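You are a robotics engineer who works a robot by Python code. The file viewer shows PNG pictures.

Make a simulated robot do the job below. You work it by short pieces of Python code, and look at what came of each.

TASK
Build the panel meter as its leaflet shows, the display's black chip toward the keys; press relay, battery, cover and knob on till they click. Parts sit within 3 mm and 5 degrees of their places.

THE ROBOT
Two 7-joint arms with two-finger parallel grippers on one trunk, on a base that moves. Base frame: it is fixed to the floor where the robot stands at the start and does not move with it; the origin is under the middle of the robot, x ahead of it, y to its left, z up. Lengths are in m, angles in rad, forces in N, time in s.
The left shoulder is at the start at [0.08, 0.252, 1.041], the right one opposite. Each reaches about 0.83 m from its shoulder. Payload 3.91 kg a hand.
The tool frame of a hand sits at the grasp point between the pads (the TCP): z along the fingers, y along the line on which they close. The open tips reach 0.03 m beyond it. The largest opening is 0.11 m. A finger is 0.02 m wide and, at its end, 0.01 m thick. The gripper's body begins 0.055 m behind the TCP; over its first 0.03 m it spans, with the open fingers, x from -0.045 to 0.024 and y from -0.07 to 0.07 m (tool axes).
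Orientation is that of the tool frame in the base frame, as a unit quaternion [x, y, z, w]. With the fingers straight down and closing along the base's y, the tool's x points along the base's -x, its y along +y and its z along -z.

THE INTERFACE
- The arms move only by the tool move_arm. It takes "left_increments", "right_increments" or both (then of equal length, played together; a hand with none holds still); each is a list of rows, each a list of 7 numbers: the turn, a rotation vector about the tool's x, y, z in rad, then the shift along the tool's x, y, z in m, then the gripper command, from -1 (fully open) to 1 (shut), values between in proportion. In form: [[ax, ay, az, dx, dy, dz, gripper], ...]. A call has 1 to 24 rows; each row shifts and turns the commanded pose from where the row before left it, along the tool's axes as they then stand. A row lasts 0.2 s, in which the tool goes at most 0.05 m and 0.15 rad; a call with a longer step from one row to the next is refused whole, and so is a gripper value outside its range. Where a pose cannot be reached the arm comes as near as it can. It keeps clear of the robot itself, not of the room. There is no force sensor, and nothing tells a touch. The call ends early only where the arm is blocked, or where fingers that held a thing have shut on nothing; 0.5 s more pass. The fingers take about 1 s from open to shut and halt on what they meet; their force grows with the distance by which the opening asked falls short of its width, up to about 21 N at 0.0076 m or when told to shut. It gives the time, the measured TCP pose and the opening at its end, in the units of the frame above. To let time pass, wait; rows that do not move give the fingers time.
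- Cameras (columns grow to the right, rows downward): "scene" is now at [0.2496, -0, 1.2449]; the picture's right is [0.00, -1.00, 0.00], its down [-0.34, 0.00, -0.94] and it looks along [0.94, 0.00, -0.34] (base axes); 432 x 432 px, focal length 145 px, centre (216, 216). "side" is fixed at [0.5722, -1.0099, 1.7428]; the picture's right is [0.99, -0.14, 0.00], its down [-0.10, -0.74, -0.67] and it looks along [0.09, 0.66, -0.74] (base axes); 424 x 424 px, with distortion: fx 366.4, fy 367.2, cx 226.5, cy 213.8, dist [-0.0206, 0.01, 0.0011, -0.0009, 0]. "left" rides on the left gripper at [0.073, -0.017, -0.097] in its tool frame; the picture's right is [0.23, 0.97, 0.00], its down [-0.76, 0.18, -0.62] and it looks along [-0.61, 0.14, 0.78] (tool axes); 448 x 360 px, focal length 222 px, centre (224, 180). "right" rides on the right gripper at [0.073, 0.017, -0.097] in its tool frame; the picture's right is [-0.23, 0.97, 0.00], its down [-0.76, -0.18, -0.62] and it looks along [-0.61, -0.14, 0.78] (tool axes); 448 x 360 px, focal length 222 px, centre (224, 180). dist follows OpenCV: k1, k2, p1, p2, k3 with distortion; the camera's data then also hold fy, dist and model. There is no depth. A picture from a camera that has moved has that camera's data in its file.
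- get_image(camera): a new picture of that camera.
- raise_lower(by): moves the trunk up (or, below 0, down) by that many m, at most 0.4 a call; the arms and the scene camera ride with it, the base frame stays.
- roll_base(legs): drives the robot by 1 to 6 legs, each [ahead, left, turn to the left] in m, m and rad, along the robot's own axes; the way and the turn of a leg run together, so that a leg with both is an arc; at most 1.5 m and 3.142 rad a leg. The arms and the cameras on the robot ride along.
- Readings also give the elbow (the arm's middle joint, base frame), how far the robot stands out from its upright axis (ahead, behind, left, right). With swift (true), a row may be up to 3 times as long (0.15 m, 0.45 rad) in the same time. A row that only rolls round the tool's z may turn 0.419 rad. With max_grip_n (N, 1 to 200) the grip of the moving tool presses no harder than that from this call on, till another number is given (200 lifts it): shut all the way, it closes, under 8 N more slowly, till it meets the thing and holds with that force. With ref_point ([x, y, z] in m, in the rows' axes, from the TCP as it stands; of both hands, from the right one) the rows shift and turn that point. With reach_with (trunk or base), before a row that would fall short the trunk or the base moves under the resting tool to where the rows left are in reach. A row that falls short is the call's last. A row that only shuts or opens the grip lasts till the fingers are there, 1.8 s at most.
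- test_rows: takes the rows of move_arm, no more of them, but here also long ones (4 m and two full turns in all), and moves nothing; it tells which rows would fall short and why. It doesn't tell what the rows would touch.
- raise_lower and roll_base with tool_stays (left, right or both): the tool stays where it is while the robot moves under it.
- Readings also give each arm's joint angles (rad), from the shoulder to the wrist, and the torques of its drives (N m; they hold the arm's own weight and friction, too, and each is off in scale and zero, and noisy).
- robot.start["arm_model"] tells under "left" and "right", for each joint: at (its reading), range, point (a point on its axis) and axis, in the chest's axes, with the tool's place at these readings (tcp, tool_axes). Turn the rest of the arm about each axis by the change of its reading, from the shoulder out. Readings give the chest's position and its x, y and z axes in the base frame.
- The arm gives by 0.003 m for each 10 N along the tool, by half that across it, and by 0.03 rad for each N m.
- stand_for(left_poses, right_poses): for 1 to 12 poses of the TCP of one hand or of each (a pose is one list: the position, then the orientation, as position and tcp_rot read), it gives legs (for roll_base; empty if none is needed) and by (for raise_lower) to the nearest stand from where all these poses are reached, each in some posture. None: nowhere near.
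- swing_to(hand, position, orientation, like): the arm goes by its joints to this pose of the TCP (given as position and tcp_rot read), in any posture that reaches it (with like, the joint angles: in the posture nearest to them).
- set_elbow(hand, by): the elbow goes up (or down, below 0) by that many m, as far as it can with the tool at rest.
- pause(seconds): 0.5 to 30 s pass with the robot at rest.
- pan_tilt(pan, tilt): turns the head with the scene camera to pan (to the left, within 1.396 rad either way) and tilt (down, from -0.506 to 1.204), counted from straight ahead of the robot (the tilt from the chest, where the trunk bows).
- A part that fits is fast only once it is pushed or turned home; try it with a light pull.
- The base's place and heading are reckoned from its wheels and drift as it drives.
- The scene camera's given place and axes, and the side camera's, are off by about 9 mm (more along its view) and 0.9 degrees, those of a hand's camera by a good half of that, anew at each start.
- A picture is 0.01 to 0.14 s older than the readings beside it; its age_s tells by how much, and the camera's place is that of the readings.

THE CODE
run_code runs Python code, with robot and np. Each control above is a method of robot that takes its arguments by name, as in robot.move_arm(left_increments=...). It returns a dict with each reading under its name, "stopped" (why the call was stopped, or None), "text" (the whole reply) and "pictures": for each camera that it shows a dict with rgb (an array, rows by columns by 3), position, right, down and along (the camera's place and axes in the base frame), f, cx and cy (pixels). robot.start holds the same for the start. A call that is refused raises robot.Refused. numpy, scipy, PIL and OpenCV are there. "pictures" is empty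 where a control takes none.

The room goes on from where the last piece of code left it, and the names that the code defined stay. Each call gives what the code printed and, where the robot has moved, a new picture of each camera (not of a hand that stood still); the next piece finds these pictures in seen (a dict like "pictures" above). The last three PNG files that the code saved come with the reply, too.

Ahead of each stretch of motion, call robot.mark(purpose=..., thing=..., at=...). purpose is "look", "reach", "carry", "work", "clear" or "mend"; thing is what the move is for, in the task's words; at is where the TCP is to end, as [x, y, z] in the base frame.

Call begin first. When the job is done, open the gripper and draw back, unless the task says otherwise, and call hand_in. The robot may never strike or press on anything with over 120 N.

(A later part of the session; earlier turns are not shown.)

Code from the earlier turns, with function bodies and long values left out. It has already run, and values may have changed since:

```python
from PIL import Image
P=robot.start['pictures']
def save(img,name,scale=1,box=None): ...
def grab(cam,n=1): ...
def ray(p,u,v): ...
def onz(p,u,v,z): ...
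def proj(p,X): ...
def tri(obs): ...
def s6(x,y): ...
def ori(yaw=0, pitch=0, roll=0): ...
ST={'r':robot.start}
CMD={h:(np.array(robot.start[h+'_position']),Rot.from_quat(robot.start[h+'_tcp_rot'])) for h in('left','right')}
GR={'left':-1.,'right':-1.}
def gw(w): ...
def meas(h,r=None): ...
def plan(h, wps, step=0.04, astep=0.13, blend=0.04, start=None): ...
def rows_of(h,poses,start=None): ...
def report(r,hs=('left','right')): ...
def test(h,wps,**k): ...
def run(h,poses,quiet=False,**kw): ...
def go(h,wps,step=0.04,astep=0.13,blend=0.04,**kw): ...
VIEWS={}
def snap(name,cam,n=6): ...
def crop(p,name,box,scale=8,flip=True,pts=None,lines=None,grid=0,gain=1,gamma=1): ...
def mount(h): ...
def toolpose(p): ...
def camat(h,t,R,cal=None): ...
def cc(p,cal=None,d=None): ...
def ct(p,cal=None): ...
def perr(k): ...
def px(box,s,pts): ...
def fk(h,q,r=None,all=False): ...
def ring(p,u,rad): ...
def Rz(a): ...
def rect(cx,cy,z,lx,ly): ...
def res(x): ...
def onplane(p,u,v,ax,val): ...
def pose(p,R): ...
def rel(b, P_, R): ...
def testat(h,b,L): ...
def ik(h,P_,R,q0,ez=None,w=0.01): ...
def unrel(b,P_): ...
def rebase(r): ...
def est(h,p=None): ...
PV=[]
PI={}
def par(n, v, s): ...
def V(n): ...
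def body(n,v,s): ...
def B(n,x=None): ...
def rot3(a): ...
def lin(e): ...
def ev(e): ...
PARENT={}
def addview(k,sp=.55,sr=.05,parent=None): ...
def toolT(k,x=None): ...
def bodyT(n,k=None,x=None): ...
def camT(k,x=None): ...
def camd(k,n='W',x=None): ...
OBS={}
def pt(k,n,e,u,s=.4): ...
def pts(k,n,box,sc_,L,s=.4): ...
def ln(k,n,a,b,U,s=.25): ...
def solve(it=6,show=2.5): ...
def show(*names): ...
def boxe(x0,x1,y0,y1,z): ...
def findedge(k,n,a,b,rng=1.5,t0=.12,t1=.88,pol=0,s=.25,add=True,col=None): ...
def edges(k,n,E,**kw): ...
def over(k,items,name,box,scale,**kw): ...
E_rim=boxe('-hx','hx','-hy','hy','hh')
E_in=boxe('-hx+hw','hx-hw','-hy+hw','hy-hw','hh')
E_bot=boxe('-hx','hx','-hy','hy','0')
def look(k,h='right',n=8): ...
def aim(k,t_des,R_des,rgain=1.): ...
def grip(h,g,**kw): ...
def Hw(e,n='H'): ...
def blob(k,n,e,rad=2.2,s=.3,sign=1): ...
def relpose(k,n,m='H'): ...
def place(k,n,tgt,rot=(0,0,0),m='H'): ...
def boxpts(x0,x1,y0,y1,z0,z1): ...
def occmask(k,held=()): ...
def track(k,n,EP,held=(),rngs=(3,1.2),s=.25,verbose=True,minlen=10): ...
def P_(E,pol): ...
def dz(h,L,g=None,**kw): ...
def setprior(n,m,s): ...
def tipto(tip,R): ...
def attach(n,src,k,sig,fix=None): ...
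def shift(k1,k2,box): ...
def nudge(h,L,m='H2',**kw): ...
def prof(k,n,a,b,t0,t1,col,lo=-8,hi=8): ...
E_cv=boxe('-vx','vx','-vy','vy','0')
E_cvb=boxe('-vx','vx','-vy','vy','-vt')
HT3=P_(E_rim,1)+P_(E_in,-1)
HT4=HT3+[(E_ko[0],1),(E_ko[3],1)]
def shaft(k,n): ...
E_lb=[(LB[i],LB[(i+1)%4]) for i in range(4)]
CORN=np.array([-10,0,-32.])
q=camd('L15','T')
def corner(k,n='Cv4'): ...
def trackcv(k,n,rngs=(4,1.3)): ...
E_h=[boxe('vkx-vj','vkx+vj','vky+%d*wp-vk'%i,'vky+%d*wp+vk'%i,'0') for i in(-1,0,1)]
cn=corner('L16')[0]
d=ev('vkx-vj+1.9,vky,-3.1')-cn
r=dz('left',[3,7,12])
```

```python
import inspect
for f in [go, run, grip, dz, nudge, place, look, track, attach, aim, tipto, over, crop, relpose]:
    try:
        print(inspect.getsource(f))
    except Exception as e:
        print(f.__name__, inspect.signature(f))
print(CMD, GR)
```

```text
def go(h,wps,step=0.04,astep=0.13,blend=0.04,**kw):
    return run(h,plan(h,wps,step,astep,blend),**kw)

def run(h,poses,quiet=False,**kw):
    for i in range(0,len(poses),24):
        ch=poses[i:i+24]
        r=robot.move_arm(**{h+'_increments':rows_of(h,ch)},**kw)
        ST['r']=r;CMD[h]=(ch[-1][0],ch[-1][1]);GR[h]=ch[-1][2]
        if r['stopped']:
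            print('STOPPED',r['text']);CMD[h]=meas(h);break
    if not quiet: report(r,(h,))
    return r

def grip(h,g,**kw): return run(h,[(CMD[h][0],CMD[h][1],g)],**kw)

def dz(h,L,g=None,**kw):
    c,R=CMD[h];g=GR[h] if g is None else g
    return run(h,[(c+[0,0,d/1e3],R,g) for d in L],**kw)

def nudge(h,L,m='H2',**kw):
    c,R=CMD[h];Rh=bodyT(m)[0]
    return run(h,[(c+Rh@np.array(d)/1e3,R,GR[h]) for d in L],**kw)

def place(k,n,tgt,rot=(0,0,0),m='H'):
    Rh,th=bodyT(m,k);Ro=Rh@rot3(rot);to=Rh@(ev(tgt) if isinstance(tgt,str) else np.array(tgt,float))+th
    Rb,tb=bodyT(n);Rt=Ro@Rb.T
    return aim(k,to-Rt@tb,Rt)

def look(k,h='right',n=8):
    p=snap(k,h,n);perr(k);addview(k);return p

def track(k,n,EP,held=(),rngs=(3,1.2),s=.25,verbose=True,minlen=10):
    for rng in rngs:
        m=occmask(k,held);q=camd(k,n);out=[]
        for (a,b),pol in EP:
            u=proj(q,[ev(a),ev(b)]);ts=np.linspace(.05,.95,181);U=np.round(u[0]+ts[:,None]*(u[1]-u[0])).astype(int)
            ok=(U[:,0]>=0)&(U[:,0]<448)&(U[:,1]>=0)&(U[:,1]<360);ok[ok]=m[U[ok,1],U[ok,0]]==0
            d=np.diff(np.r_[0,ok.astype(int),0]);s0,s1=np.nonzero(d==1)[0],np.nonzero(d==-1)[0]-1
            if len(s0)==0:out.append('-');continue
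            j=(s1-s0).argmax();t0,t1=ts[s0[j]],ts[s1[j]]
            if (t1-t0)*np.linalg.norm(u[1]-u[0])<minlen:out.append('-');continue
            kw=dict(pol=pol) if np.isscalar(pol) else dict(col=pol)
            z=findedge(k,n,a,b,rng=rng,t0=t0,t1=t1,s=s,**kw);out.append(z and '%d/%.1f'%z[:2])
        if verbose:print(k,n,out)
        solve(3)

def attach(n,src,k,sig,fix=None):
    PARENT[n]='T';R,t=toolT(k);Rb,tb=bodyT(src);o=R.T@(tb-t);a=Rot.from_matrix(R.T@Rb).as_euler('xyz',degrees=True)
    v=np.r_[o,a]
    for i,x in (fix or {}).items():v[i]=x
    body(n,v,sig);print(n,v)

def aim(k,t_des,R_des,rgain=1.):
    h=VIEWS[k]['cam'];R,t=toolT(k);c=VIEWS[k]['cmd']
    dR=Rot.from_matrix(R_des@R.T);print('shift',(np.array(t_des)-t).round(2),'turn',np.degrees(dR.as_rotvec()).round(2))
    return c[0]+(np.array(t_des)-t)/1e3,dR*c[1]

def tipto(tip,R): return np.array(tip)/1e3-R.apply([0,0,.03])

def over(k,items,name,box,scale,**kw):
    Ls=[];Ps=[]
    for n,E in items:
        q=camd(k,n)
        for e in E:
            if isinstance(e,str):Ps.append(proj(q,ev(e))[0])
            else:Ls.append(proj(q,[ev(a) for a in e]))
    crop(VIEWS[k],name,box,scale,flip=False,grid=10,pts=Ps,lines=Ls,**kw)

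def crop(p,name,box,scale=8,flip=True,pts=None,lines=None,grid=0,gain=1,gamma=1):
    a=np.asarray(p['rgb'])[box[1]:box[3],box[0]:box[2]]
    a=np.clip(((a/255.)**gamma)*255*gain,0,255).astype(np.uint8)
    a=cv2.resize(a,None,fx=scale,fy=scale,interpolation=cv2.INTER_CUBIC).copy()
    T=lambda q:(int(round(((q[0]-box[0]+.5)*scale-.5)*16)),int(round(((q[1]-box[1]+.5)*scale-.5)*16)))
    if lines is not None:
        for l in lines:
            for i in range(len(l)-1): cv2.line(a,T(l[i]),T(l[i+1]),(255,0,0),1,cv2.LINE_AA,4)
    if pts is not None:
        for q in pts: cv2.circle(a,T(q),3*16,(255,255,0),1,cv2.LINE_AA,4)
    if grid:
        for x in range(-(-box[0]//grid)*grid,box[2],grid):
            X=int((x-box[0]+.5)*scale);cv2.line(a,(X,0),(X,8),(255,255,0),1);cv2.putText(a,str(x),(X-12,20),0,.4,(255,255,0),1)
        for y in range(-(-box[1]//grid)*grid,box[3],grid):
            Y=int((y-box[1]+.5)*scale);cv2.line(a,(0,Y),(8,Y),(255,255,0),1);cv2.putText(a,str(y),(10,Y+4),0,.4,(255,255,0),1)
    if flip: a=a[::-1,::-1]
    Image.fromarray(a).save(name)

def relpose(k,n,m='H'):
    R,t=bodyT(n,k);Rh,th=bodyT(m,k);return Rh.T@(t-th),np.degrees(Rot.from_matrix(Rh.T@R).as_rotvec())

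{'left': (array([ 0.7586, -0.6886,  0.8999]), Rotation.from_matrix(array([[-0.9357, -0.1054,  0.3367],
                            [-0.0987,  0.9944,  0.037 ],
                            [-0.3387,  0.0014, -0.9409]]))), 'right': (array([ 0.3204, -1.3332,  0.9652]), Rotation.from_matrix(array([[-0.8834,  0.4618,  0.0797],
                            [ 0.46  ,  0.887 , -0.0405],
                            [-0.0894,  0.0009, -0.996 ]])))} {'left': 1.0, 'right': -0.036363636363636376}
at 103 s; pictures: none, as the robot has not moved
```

```python
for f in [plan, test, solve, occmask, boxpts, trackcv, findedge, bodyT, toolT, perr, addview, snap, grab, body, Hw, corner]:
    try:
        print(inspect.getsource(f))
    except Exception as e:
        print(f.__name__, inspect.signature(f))
print(E_lb, E_rim, E_in, E_cv, E_cvb, E_h, HT3, HT4,sep='\n')
print({k:round(float(ev(k)),2) for k in 'sx,sy,sz,hx,hy,hh,vx,vy,vt,vkx,vky,vk,vj'.split(',')})
print(bodyT('CvH2'))
P=place('L19','CvH2',[0,0,62],m='H4');print(P[0],P[1].as_euler('xyz',degrees=True))
for c in ['scene','side','left']:
    p=robot.get_image(camera=c)['pictures'][c]
    Image.fromarray(np.asarray(p['rgb'])).resize((896,int(896*p['rgb'].shape[0]/p['rgb'].shape[1])),Image.BICUBIC).save(c+'.png')
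```

```text
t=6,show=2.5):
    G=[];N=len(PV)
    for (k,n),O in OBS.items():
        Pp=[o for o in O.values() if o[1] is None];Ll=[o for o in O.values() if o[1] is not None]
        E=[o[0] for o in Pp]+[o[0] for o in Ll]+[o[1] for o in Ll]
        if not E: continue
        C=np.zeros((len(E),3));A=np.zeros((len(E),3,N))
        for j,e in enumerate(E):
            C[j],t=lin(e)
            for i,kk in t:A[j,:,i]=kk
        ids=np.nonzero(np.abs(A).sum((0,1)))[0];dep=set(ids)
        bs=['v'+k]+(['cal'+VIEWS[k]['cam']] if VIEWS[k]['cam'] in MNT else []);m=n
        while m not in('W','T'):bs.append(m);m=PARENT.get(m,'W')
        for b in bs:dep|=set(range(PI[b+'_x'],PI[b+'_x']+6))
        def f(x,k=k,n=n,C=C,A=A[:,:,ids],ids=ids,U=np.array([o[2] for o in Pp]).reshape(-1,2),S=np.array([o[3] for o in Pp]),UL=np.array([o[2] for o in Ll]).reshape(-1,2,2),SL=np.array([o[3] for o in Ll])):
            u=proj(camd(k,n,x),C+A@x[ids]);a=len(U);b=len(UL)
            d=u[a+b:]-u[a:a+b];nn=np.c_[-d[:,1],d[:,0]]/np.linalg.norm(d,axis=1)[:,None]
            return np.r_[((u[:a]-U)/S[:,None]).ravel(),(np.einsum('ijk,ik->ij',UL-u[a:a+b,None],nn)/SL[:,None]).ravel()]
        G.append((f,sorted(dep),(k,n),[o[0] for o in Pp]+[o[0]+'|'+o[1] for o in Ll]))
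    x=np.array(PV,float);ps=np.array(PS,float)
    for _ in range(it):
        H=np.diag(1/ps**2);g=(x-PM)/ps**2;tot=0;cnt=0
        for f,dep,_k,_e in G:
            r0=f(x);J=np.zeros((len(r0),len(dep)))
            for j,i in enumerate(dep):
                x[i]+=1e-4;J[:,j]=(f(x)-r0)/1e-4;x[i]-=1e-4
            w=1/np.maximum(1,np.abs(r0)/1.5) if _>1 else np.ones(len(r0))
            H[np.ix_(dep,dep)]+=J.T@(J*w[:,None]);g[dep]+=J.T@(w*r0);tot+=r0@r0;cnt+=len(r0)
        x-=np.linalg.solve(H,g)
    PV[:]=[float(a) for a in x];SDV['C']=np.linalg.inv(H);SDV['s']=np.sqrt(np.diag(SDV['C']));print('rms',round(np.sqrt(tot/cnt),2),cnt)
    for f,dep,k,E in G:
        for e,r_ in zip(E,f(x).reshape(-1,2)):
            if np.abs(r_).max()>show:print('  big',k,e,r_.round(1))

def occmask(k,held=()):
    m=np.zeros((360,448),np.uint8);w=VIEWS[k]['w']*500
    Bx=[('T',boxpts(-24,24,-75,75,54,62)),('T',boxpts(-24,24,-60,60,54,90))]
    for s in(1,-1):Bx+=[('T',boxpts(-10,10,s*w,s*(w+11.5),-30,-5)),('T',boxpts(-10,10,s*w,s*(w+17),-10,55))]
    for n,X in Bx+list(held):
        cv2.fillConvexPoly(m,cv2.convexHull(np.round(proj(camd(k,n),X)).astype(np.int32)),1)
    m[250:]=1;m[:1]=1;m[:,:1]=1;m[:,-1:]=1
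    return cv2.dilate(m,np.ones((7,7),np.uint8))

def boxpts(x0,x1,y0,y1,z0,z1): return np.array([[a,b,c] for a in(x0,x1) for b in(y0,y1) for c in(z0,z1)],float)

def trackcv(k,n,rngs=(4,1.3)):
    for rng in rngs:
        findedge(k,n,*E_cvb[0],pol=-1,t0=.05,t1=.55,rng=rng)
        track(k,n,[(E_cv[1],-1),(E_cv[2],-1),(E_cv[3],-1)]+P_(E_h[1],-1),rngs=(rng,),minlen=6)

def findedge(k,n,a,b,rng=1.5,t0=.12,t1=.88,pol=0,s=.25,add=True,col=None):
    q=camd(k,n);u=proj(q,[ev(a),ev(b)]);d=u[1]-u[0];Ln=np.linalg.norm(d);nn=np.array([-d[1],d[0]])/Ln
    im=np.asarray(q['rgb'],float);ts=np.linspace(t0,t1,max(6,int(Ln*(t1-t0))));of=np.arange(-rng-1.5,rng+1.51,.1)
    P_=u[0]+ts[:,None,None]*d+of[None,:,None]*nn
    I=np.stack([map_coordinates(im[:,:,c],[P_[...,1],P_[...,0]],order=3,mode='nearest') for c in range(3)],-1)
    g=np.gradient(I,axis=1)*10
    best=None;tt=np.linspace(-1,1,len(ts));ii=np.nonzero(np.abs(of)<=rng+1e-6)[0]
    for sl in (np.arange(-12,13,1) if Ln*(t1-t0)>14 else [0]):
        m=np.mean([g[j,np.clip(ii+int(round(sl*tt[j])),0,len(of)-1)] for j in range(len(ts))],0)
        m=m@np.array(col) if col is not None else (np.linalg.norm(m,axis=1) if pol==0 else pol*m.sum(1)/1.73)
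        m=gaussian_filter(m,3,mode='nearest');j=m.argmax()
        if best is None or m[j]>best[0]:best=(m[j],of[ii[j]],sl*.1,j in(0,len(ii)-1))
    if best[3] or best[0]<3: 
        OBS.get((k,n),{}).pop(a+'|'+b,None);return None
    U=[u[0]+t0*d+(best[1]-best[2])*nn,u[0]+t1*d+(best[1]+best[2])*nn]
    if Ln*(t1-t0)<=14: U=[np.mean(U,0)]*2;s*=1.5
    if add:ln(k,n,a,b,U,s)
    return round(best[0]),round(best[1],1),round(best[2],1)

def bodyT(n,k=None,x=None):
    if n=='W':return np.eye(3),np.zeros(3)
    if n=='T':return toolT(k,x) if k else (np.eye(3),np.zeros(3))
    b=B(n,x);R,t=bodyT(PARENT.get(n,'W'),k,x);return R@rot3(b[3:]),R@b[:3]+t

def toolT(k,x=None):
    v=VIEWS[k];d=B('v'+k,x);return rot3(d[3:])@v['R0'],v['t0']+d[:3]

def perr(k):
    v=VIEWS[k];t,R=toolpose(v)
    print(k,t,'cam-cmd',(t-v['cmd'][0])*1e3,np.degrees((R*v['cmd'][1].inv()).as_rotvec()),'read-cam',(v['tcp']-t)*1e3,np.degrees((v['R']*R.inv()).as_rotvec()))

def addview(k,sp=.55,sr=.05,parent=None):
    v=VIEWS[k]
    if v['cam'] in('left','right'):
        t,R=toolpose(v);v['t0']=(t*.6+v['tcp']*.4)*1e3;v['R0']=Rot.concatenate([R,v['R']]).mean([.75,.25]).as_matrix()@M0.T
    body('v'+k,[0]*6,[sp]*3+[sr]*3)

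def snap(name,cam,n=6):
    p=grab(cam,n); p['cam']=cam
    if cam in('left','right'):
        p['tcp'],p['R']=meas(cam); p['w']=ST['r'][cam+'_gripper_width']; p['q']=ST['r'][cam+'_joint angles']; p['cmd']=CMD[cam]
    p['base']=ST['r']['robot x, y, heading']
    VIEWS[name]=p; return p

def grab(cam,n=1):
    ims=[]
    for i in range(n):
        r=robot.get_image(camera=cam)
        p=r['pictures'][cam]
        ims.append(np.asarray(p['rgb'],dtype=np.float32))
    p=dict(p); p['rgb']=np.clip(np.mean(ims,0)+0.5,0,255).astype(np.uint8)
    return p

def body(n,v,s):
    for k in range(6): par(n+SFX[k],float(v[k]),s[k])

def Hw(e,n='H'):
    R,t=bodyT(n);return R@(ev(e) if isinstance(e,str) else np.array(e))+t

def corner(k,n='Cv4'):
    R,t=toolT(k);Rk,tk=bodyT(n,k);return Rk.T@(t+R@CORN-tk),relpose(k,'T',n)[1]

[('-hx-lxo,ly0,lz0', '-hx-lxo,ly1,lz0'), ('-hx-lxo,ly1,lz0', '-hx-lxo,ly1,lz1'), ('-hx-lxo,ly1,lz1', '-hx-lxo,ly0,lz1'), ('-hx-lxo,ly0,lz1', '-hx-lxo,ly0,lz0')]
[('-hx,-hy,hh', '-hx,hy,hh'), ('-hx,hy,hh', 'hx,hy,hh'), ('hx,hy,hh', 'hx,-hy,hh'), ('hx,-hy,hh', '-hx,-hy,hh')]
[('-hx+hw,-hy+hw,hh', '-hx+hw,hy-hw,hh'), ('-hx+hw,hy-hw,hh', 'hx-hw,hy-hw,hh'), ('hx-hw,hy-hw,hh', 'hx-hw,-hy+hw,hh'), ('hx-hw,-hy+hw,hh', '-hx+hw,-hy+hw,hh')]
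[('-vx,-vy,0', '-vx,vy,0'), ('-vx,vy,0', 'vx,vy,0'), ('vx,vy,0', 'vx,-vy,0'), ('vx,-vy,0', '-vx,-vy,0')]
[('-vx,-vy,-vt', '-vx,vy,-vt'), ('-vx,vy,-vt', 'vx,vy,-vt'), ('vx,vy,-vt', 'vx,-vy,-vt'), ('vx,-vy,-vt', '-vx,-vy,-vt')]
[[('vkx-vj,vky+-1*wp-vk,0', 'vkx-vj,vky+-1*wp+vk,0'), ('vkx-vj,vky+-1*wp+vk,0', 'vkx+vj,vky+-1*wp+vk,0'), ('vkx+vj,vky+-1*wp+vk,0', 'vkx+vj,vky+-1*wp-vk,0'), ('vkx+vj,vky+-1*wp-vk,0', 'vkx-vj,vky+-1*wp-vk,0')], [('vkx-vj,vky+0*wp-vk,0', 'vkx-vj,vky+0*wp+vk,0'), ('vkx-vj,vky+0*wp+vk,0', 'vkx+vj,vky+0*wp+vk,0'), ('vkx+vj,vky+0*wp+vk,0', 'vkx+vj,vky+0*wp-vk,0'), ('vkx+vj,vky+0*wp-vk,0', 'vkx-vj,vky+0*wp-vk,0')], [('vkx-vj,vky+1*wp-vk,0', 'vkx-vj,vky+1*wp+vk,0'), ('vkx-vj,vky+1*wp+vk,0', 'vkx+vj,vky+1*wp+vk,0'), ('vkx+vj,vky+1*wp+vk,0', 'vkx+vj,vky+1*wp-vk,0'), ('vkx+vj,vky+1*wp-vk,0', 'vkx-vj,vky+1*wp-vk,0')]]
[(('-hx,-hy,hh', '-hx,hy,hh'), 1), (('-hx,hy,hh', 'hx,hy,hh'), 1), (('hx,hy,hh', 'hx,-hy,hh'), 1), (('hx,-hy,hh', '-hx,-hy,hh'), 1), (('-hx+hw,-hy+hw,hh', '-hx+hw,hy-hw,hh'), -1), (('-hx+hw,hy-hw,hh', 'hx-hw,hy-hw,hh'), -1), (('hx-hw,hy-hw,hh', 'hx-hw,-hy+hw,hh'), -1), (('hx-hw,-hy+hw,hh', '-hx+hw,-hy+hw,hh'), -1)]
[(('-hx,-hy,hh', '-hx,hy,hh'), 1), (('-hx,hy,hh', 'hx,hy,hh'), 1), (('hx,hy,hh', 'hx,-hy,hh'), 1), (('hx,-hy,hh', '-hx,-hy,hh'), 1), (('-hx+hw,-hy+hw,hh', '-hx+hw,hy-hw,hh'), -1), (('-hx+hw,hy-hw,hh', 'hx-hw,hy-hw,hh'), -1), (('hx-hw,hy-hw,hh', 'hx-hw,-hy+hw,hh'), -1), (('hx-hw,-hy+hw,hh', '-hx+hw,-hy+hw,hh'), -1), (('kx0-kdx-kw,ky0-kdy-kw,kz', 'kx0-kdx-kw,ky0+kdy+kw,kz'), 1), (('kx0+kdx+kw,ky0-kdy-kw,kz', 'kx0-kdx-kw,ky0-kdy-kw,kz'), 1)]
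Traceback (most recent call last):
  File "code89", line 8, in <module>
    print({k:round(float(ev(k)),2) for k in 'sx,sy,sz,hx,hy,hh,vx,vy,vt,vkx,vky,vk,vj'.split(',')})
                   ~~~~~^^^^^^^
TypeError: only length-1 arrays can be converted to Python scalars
at 103 s; pictures: none, as the robot has not moved
```

```python
print({k:round(PV[PI[k]],2) for k in 'sx,sy,sz,hx,hy,hh,vx,vy,vt,vkx,vky,vk,vj,wp'.split(',')})
print(bodyT('CvH2'))
P=place('L19','CvH2',[0,0,62],m='H4');print(P[0],P[1].as_euler('xyz',degrees=True))
for c in ['scene','side','left']:
    p=robot.get_image(camera=c)['pictures'][c]
    Image.fromarray(np.asarray(p['rgb'])).resize((896,int(896*p['rgb'].shape[0]/p['rgb'].shape[1])),Image.BICUBIC).save(c+'.png')
```

```text
{'sx': -39.11, 'sy': -38.1, 'sz': 50.02, 'hx': 59.09, 'hy': 63.12, 'hh': 36.94, 'vx': 58.96, 'vy': 63.05, 'vt': 2.97, 'vkx': -38.79, 'vky': 17.93, 'vk': 6.73, 'vj': 5.92, 'wp': 19.99}
(array([[ 0.9425,  0.0031,  0.3342],
       [-0.0026,  1.    , -0.0019],
       [-0.3342,  0.0009,  0.9425]]), array([ 31.9079, -18.06  , -42.9142]))
shift [-46.83 298.6   41.61] turn [-0.1   0.   -2.73]
[ 0.7118 -0.39    0.9415] [-179.9812   19.7857 -176.6715]
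at 103 s; pictures: scene.png, side.png, left.png
```

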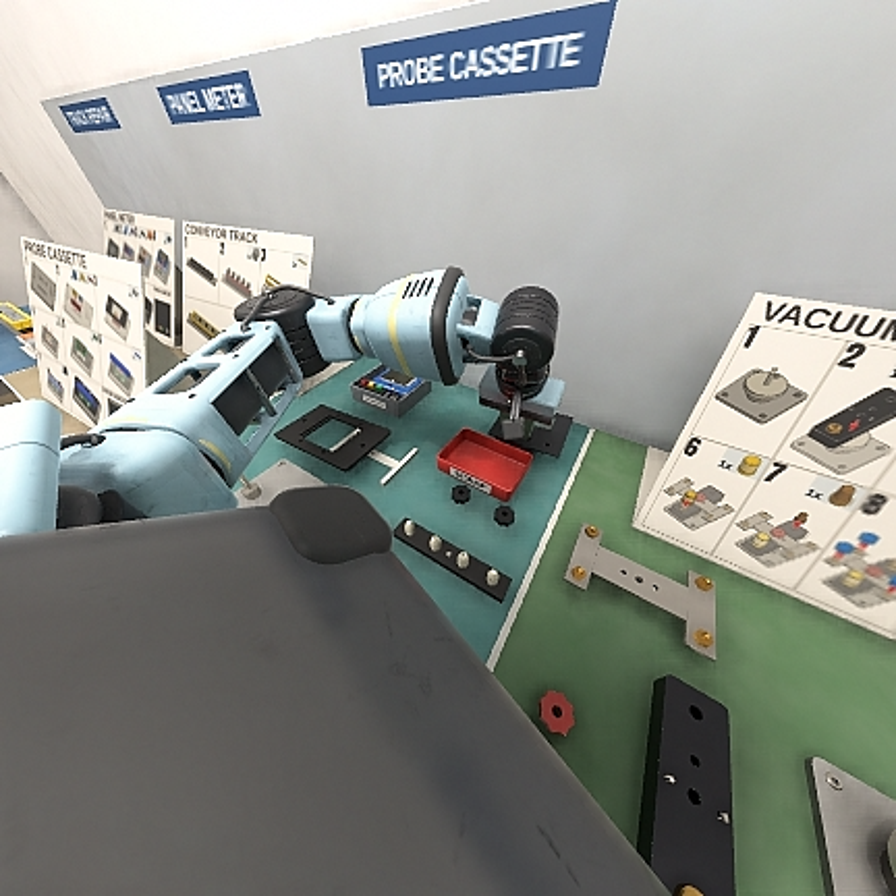

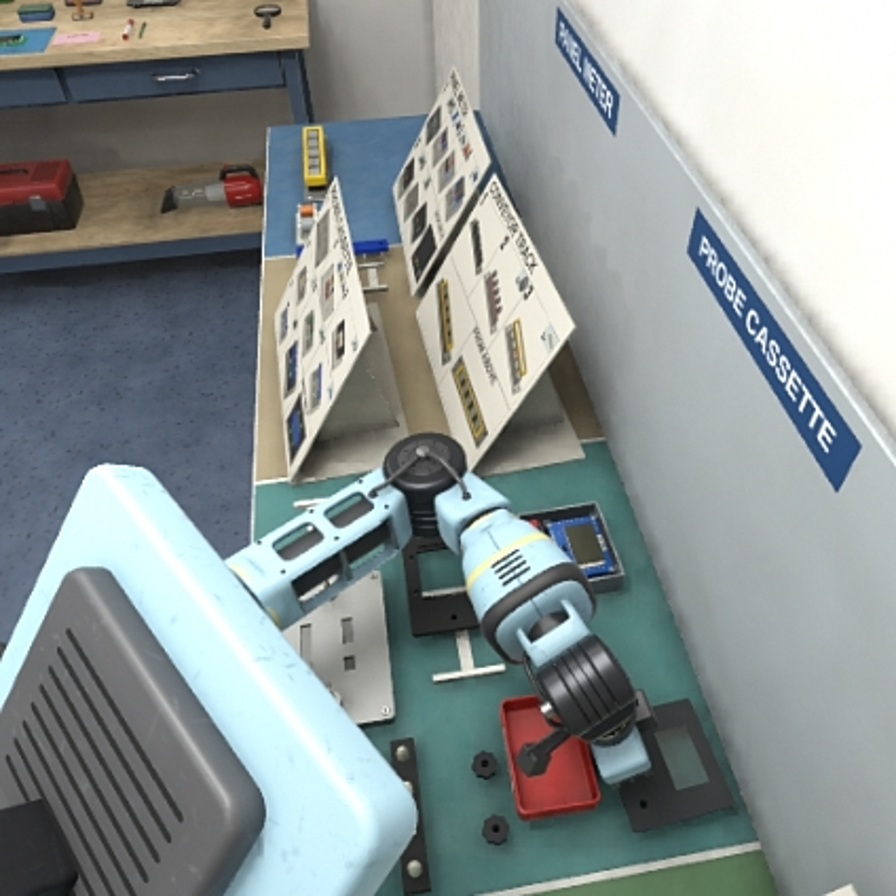

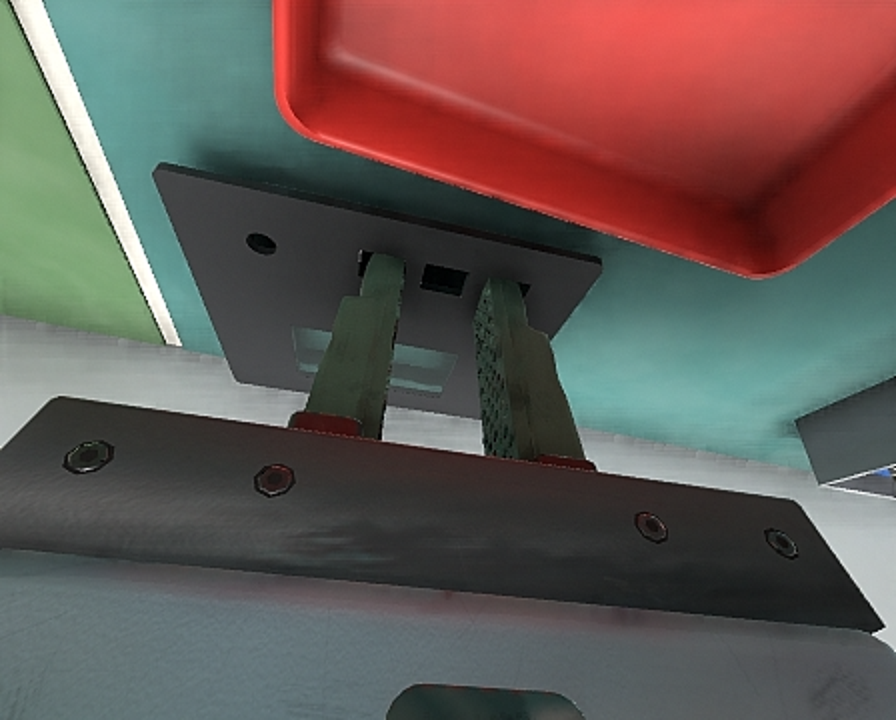

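```python
P=place('L19','CvH2',[0,0,61],m='H4')
c=CMD['left'][0]
wps=[(c+[-0.008,0.012,0.046],None,1.0),(P[0]+[0,-0.015,0.011],P[1],1.0),(P[0],P[1],1.0)]
print(test('left',wps,step=0.02,blend=0.02))
pl=plan('left',wps,step=0.02,blend=0.02)
for p in pl: print(p[0].round(4))
print(ST['r']['text'])
```

```text
shift [-46.83 298.6   40.61] turn [-0.1   0.   -2.73]
every row is in reach
[ 0.7554 -0.6839  0.918 ]
[ 0.7523 -0.6783  0.935 ]
[ 0.7494 -0.6669  0.9446]
[ 0.7467 -0.6493  0.9464]
[ 0.744  -0.6305  0.9468]
[ 0.7413 -0.6118  0.9472]
[ 0.7386 -0.593   0.9476]
[ 0.7359 -0.5743  0.948 ]
[ 0.7333 -0.5555  0.9484]
[ 0.7306 -0.5367  0.9488]
[ 0.7279 -0.518   0.9492]
[ 0.7252 -0.4992  0.9495]
[ 0.7225 -0.4804  0.9499]
[ 0.7199 -0.4617  0.9503]
[ 0.7172 -0.4429  0.9507]
[ 0.7145 -0.4242  0.9511]
[ 0.7121 -0.4058  0.9502]
[ 0.7118 -0.39    0.9405]
t: 102.9
left_position: [0.7592, -0.6882, 0.8985]
left_tcp_rot: [-0.054, 0.984, 0.01, 0.17]
left_gripper_width: 0.0251
left_joint angles: [2.155, 0.937, -1.47, 1.953, -1.864, 1.597, -1.787]
left_joint torques: [14.51, -1.29, 7.95, -0.57, -0.36, 0.07, -0.06]
left_elbow: [0.5729, -0.412, 1.0473]
right_position: [0.3211, -1.3346, 0.9648]
right_tcp_rot: [0.237, 0.971, -0.012, 0.043]
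right_gripper_width: 0.0571
right_joint angles: [2.393, 1.869, -1.325, 2.395, 1.817, -1.878, 0.785]
right_joint torques: [2.96, -3.25, 5.95, -1.25, -0.01, 0.17, 0.16]
right_elbow: [0.0274, -1.3906, 1.0342]
left joints allow a turn about the tool's z of: [1.222, -4.887]
trunk travel left (down, up): [-0.303, 0.211]
robot x, y, heading: [0.1635, -0.8273, -0.25]
stands out: [0.573, 0.315, 0.571, 0.647]
chest position: [0.221, -0.8425, 1.0547]
chest axes: [[0.8101, -0.2046, -0.5495], [0.2449, 0.9696, 0.0], [0.5327, -0.1345, 0.8355]]
head pan, tilt: [0.848, 0.749]
at 103 s; pictures: scene, side
```

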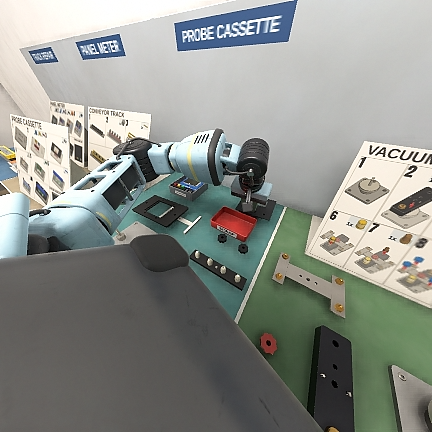

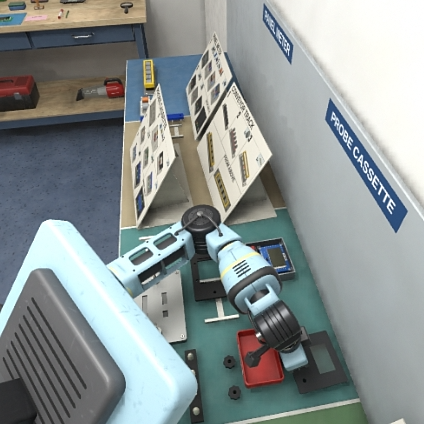

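```python
for k,v in VIEWS.items():
    if v['cam']=='left': print(k,np.round(v['base'],3),v['tcp'].round(3),v['q'],fk('left',np.array(v['q']),all=True)[2][3].round(3))
q=np.array(ST['r']['left_joint angles'])
for p in pl:
    q,e=ik('left',p[0],p[1],q);print(q.round(2),fk('left',q,all=True)[2][3].round(3),round(e,4))
```

```text
L1 [-0.003 -0.001 -0.005] [0.591 0.43  1.108] [2.543, 1.016, -1.389, 1.414, -1.614, 1.71, -2.747] [ 0.542 -0.388  1.125]
L2 [-0.003 -0.001 -0.005] [0.511 0.49  0.99 ] [2.424, 1.194, -1.513, 1.489, -1.492, 1.887, -2.831] [ 0.512 -0.348  1.086]
Traceback (most recent call last):
  File "code92", line 3, in <module>
    if v['cam']=='left': print(k,np.round(v['base'],3),v['tcp'].round(3),v['q'],fk('left',np.array(v['q']),all=True)[2][3].round(3))
                                          ~^^^^^^^^
KeyError: 'base'
at 103 s; pictures: none, as the robot has not moved
```

```python
for k,v in VIEWS.items():
    if v['cam']=='left' and 'base' in v: print(k,np.round(v['base'],3),v['tcp'].round(3),v['q'],fk('left',np.array(v['q']),all=True)[2][3].round(3))
q=np.array(ST['r']['left_joint angles'])
for p in pl:
    q,e=ik('left',p[0],p[1],q);print(q.round(2),fk('left',q,all=True)[2][3].round(3),round(e,4))
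```

```text
L1 [-0.003 -0.001 -0.005] [0.591 0.43  1.108] [2.543, 1.016, -1.389, 1.414, -1.614, 1.71, -2.747] [ 0.542 -0.388  1.125]
L2 [-0.003 -0.001 -0.005] [0.511 0.49  0.99 ] [2.424, 1.194, -1.513, 1.489, -1.492, 1.887, -2.831] [ 0.512 -0.348  1.086]
L3 [-0.003 -0.001 -0.005] [0.505 0.494 0.914] [2.278, 1.262, -1.539, 1.58, -1.532, 1.724, -2.883] [ 0.499 -0.335  1.061]
L4 [-0.003 -0.001 -0.005] [0.506 0.492 0.884] [2.217, 1.278, -1.553, 1.602, -1.553, 1.646, -2.88] [ 0.496 -0.332  1.052]
L5 [-0.003 -0.001 -0.005] [0.506 0.492 0.884] [2.215, 1.278, -1.552, 1.599, -1.552, 1.644, -2.892] [ 0.496 -0.332  1.052]
L6 [-0.003 -0.001 -0.005] [0.502 0.494 0.925] [2.302, 1.271, -1.538, 1.585, -1.524, 1.74, -2.894] [ 0.496 -0.333  1.064]
L7 [-0.003 -0.001 -0.005] [0.362 0.478 1.003] [2.419, 1.571, -1.347, 2.025, -1.342, 2.009, -2.464] [ 0.406 -0.286  1.058]
L8 [ 0.164 -0.426  0.447] [0.284 0.163 1.002] [2.419, 1.569, -1.347, 2.023, -1.344, 2.009, -2.466] [ 0.407 -0.286  1.058]
L9 [ 0.161 -0.827  0.456] [ 0.277 -0.239  1.002] [2.419, 1.569, -1.347, 2.023, -1.344, 2.009, -2.466] [ 0.407 -0.286  1.058]
L10 [ 0.164 -0.827 -0.25 ] [ 0.629 -0.545  0.976] [2.337, 1.405, -1.349, 2.159, -1.316, 1.885, -2.133] [ 0.457 -0.309  1.066]
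L11 [ 0.164 -0.827 -0.25 ] [ 0.777 -0.407  0.922] [2.168, 1.314, -1.386, 1.447, -1.593, 1.766, -2.697] [ 0.485 -0.325  1.051]
L12 [ 0.164 -0.827 -0.25 ] [ 0.778 -0.407  0.912] [2.145, 1.323, -1.391, 1.454, -1.595, 1.74, -2.707] [ 0.483 -0.323  1.048]
L13 [ 0.164 -0.827 -0.25 ] [ 0.778 -0.405  0.908] [2.136, 1.319, -1.393, 1.447, -1.599, 1.735, -2.71] [ 0.484 -0.324  1.047]
L14 [ 0.164 -0.827 -0.25 ] [ 0.776 -0.408  0.946] [2.194, 1.302, -1.347, 1.435, -1.599, 1.834, -2.707] [ 0.488 -0.327  1.055]
L15 [ 0.164 -0.827 -0.25 ] [ 0.755 -0.688  0.903] [2.169, 0.942, -1.471, 1.967, -1.855, 1.606, -1.777] [ 0.574 -0.412  1.05 ]
L16 [ 0.164 -0.827 -0.25 ] [ 0.761 -0.689  0.893] [2.15, 0.934, -1.48, 1.944, -1.874, 1.583, -1.791] [ 0.575 -0.414  1.046]
L17 [ 0.164 -0.827 -0.25 ] [ 0.759 -0.69   0.887] [2.138, 0.937, -1.484, 1.955, -1.887, 1.574, -1.78] [ 0.575 -0.414  1.043]
L18 [ 0.164 -0.827 -0.25 ] [ 0.759 -0.688  0.887] [2.138, 0.941, -1.484, 1.958, -1.888, 1.574, -1.78] [ 0.574 -0.412  1.043]
L19 [ 0.164 -0.827 -0.25 ] [ 0.759 -0.688  0.898] [2.155, 0.937, -1.47, 1.953, -1.864, 1.597, -1.787] [ 0.575 -0.413  1.047]
[ 2.19  0.95 -1.45  1.96 -1.83  1.63 -1.8 ] [ 0.572 -0.41   1.055] 0.0
[ 2.22  0.96 -1.43  1.97 -1.8   1.66 -1.81] [ 0.569 -0.406  1.061] 0.0
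[ 2.23  1.   -1.42  1.98 -1.78  1.67 -1.84] [ 0.562 -0.397  1.064] 0.0
[ 2.23  1.05 -1.41  2.   -1.77  1.67 -1.87] [ 0.551 -0.384  1.064] 0.0
[ 2.23  1.1  -1.41  2.02 -1.77  1.66 -1.91] [ 0.539 -0.37   1.063] 0.0
[ 2.23  1.16 -1.41  2.04 -1.76  1.65 -1.95] [ 0.525 -0.357  1.061] 0.0
[ 2.23  1.21 -1.4   2.05 -1.75  1.64 -2.  ] [ 0.512 -0.345  1.06 ] 0.0
[ 2.23  1.27 -1.4   2.06 -1.74  1.63 -2.04] [ 0.498 -0.334  1.059] 0.0
[ 2.23  1.32 -1.39  2.06 -1.74  1.62 -2.09] [ 0.484 -0.324  1.058] 0.0
[ 2.23  1.37 -1.39  2.06 -1.73  1.61 -2.14] [ 0.47  -0.315  1.057] 0.0
[ 2.23  1.42 -1.39  2.06 -1.72  1.6  -2.2 ] [ 0.455 -0.307  1.056] 0.0
[ 2.23  1.46 -1.39  2.05 -1.71  1.59 -2.25] [ 0.441 -0.3    1.054] 0.0
[ 2.23  1.51 -1.38  2.04 -1.7   1.58 -2.31] [ 0.428 -0.294  1.053] 0.0
[ 2.23  1.55 -1.38  2.02 -1.7   1.57 -2.37] [ 0.415 -0.289  1.052] 0.0
[ 2.24  1.59 -1.38  2.   -1.69  1.56 -2.43] [ 0.403 -0.285  1.051] 0.0
[ 2.24  1.63 -1.38  1.98 -1.68  1.55 -2.49] [ 0.391 -0.281  1.05 ] 0.0
[ 2.24  1.66 -1.38  1.96 -1.67  1.54 -2.55] [ 0.38  -0.278  1.049] 0.0
[ 2.22  1.69 -1.4   1.93 -1.67  1.5  -2.6 ] [ 0.371 -0.276  1.048] 0.0
at 103 s; pictures: none, as the robot has not moved
```

```python
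robot.mark(purpose='carry',thing='cover',at=[0.712,-0.390,0.925])
r=go('left',wps,step=0.02,blend=0.02)
p=look('L20','left')
over('L20',[('CvH2',E_cv+E_h[1]),('H4',E_rim+E_bot[:1]+E_lb)],'a.png',(40,10,340,230),4,gamma=.6)
crop(p,'b.png',(40,10,340,230),4,flip=False,grid=10,gamma=.6)
```

```text
t 107.1 stopped None base [0.1635, -0.8273, -0.25] chest [0.2229, -0.8416, 1.0531]
left [ 0.7114 -0.3906  0.9407] err mm [-0.3579 -0.5547  0.2099] rot err deg [ 0.09 -0.27  0.3 ] w 0.0251 
  elbow [0.3724, -0.2769, 1.0439] q [2.248, 1.688, -1.415, 1.941, -1.676, 1.511, -2.587] 
  tau [5.04, -2.36, 8.02, -0.31, -0.29, -0.2, -0.04]
L20 [ 0.7106 -0.3925  0.941 ] cam-cmd [-1.1266 -2.4639  0.5434] [ 0.0315 -0.2218  0.2395] read-cam [ 0.7687  1.9093 -0.3336] [ 0.0609 -0.0449  0.0576]
at 107 s; pictures: scene, left, side, a.png, b.png
```

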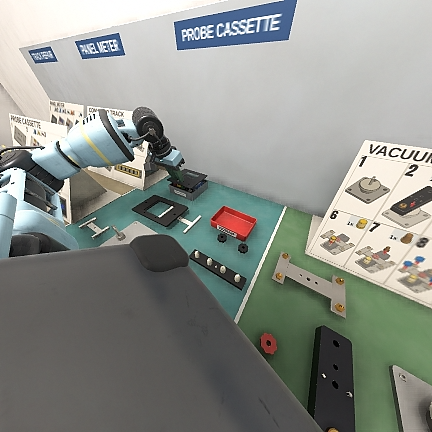

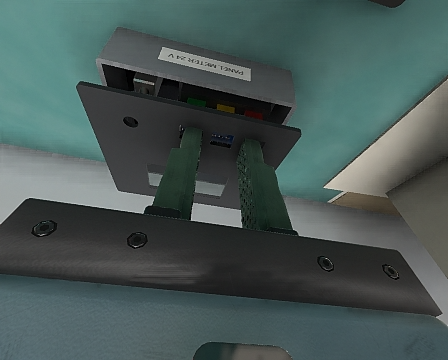

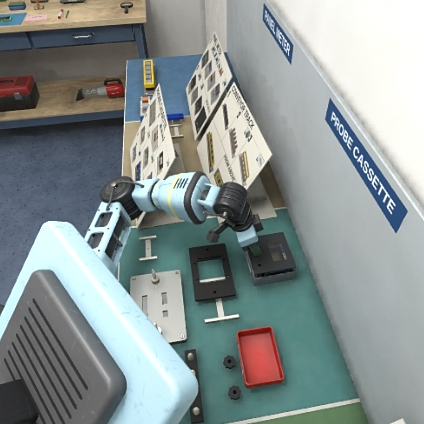

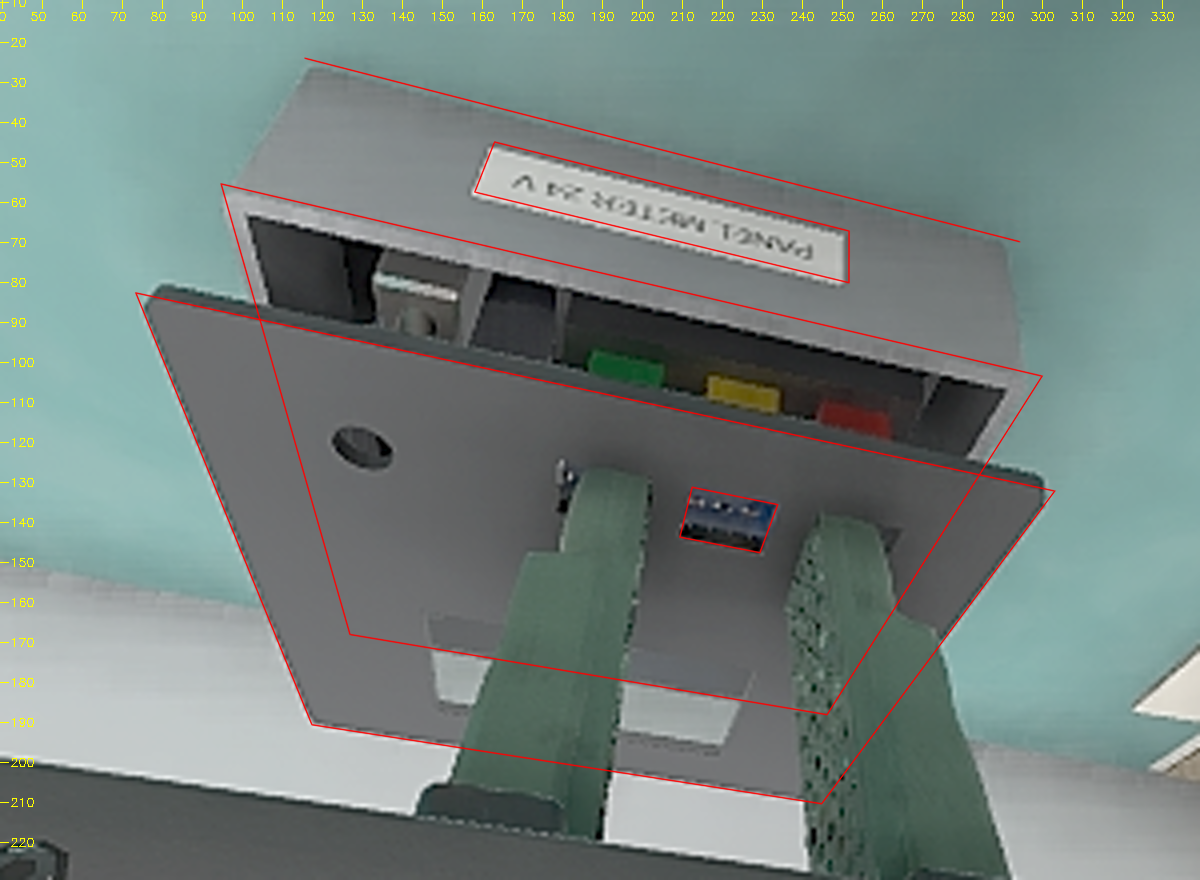

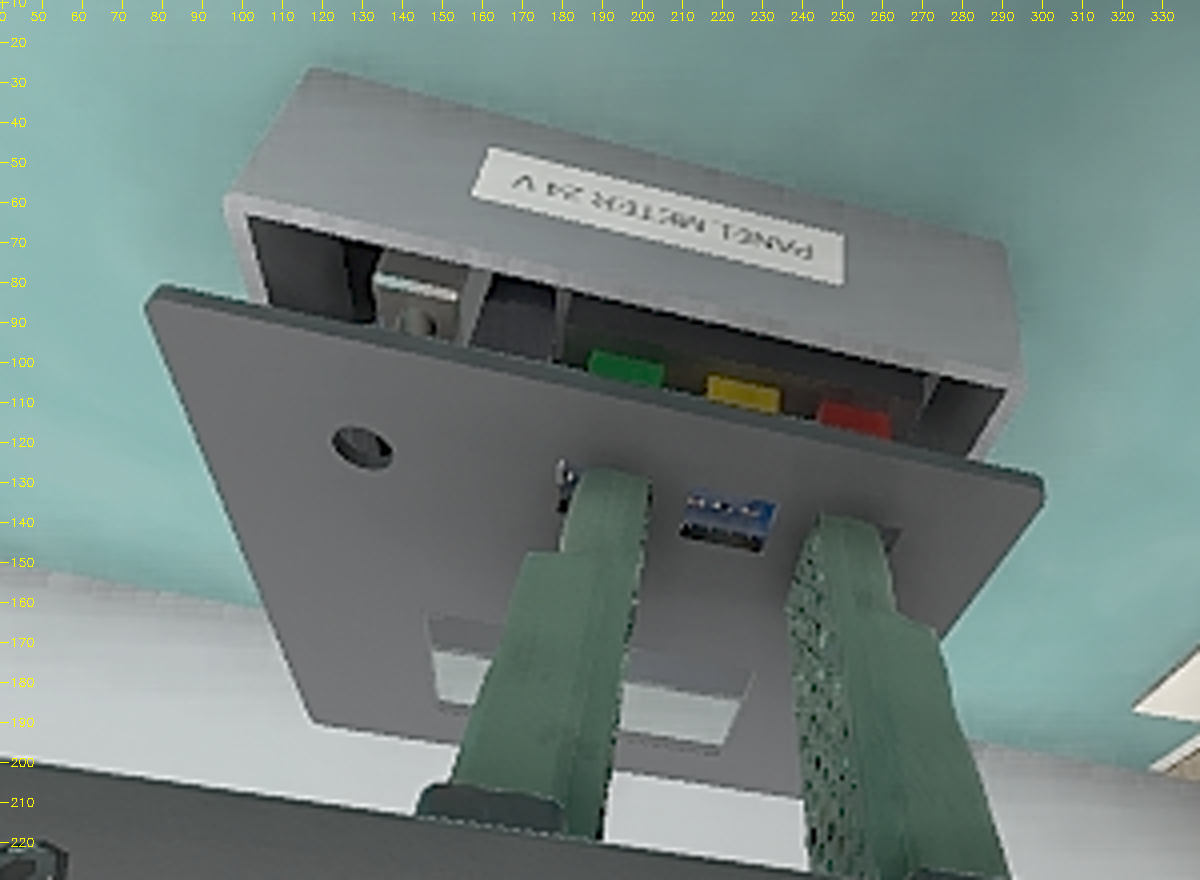

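```python
body('H5',B('H4'),[3,3,.7,.1,.1,.4])
PARENT['CvH3']='T';body('CvH3',B('CvH2'),[.5,.3,.8,.3,1,.3])
trackcv('L20','CvH3',rngs=(2,1.3))
held=[('CvH3',boxpts(-59,59,-63,63,-3,0))]
EP=P_(E_lb,1)+[(E_rim[0],1),(E_rim[1],1),(E_rim[3],1),(E_in[0],-1),(E_in[1],-1),(E_in[3],-1)]
track('L20','H5',EP,held=held,rngs=(2.5,1.2),minlen=6)
print(B('H4'),B('H5'),B('CvH2'),B('CvH3'),B('vL20'),sep='\n')
print(relpose('L20','CvH3','H5'))
over('L20',[('CvH3',E_cv+E_h[1]),('H5',E_rim+E_in+E_bot[:1]+E_lb)],'a.png',(60,10,320,160),5,gamma=.6)
```

```text
L20 CvH3 ['142/0.0', '174/0.1', '136/0.1', '17/0.8', '30/0.3', '50/0.0', '12/0.5']
rms 0.57 1672
  big ('L20', 'CvH3') vkx-vj,vky+0*wp-vk,0|vkx-vj,vky+0*wp+vk,0 [ 6.2 -1.8]
L20 CvH3 ['142/0.0', '174/0.0', '136/-0.1', '17/0.5', '30/0.4', '49/0.2', '13/0.3']
rms 0.57 1672
  big ('L20', 'CvH3') vkx-vj,vky+0*wp-vk,0|vkx-vj,vky+0*wp+vk,0 [ 6.2 -1.8]
L20 H5 ['146/1.5', '116/1.4', '147/-1.1', '146/-0.5', '15/1.3', None, '31/2.4', '144/1.2', '131/1.1', '155/-1.4']
rms 0.68 1690
  big ('L20', 'CvH3') vkx-vj,vky+0*wp-vk,0|vkx-vj,vky+0*wp+vk,0 [ 6.2 -1.8]
  big ('L20', 'H5') hx,-hy,hh|-hx,-hy,hh [8.4 9.9]
  big ('L20', 'H5') hx-hw,-hy+hw,hh|-hx+hw,-hy+hw,hh [-5.8 -5.9]
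L20 H5 ['146/0.1', '120/0.0', '148/0.1', '170/-0.4', '14/0.0', None, '17/-0.8', '145/0.0', '128/-0.1', None]
rms 0.58 1688
  big ('L20', 'CvH3') vkx-vj,vky+0*wp-vk,0|vkx-vj,vky+0*wp+vk,0 [ 6.2 -1.8]
  big ('L20', 'H5') hx,-hy,hh|-hx,-hy,hh [ 3.9 -3. ]
[ 757.0043 -405.7879  848.2779   -0.0167   -0.0215    3.3874]
[ 758.0941 -406.4365  848.0893    0.0026   -0.0301    3.3114]
[ 31.8766 -18.0618 -42.8756   0.0617  19.5262  -0.1556]
[ 32.0378 -18.0455 -43.0579  -0.0317  19.626   -0.2015]
[-0.0361  0.022   0.1031 -0.0048  0.0014  0.0012]
(array([-1.3039, -0.4148, 63.423 ]), array([ 0.0453, -0.3632,  0.0761]))
at 107 s; pictures: a.png
```

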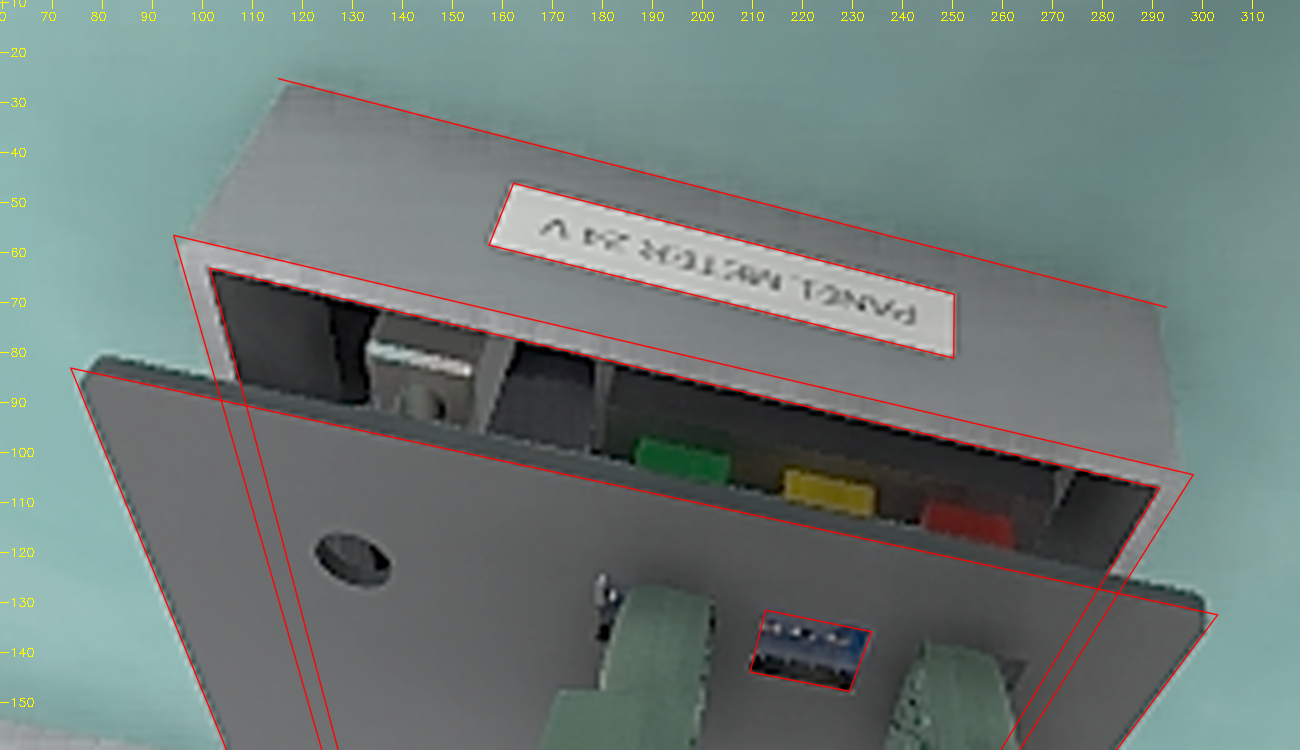

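```python
OBS[('L20','CvH3')].pop('vkx-vj,vky+0*wp-vk,0|vkx-vj,vky+0*wp+vk,0',None)
OBS[('L20','H5')].pop('hx,-hy,hh|-hx,-hy,hh',None)
print(findedge('L20','H5',*E_in[3],pol=-1,t0=.87,t1=.99,rng=2))
solve(4)
print(relpose('L20','CvH3','H5'))
P=place('L20','CvH3',[0,0,50],m='H5')
c=CMD['left'][0]
mid=np.r_[P[0][:2],(c[2]+P[0][2])/2]
r=run('left',[(mid,P[1],1.0),(P[0],P[1],1.0)])
p=look('L21','left')
over('L21',[('CvH3',E_cv+E_h[1]),('H5',E_rim+E_in+E_bot[:1]+E_lb)],'a.png',(60,10,320,160),5,gamma=.6)
crop(p,'b.png',(60,10,320,160),5,flip=False,grid=10,gamma=.6)
```

```text
(166, np.float64(-0.6), 0.0)
rms 0.55 1686
(array([-1.1006, -0.2898, 63.0879]), array([ 0.0744, -0.3573,  0.1151]))
shift [  1.31   0.49 -12.83] turn [-0.09  0.35 -0.12]
t 107.8 stopped None base [0.1635, -0.8273, -0.25] chest [0.2229, -0.8415, 1.0531]
left [ 0.7139 -0.3904  0.9281] err mm [ 0.8369 -0.8444  0.4409] rot err deg [-0.13 -0.16  0.13] w 0.0251 
  elbow [0.3724, -0.2769, 1.0439] q [2.224, 1.689, -1.433, 1.937, -1.682, 1.473, -2.592] 
  tau [5.04, -1.11, 8.02, -0.61, -0.24, -0.3, -0.1]
L21 [ 0.7122 -0.3918  0.9267] cam-cmd [-0.8393 -2.2041 -0.9639] [-0.0008 -0.1245  0.0682] read-cam [1.6762 1.3597 1.4047] [-0.1247 -0.0322  0.0586]
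at 108 s; pictures: scene, left, side, a.png, b.png
```

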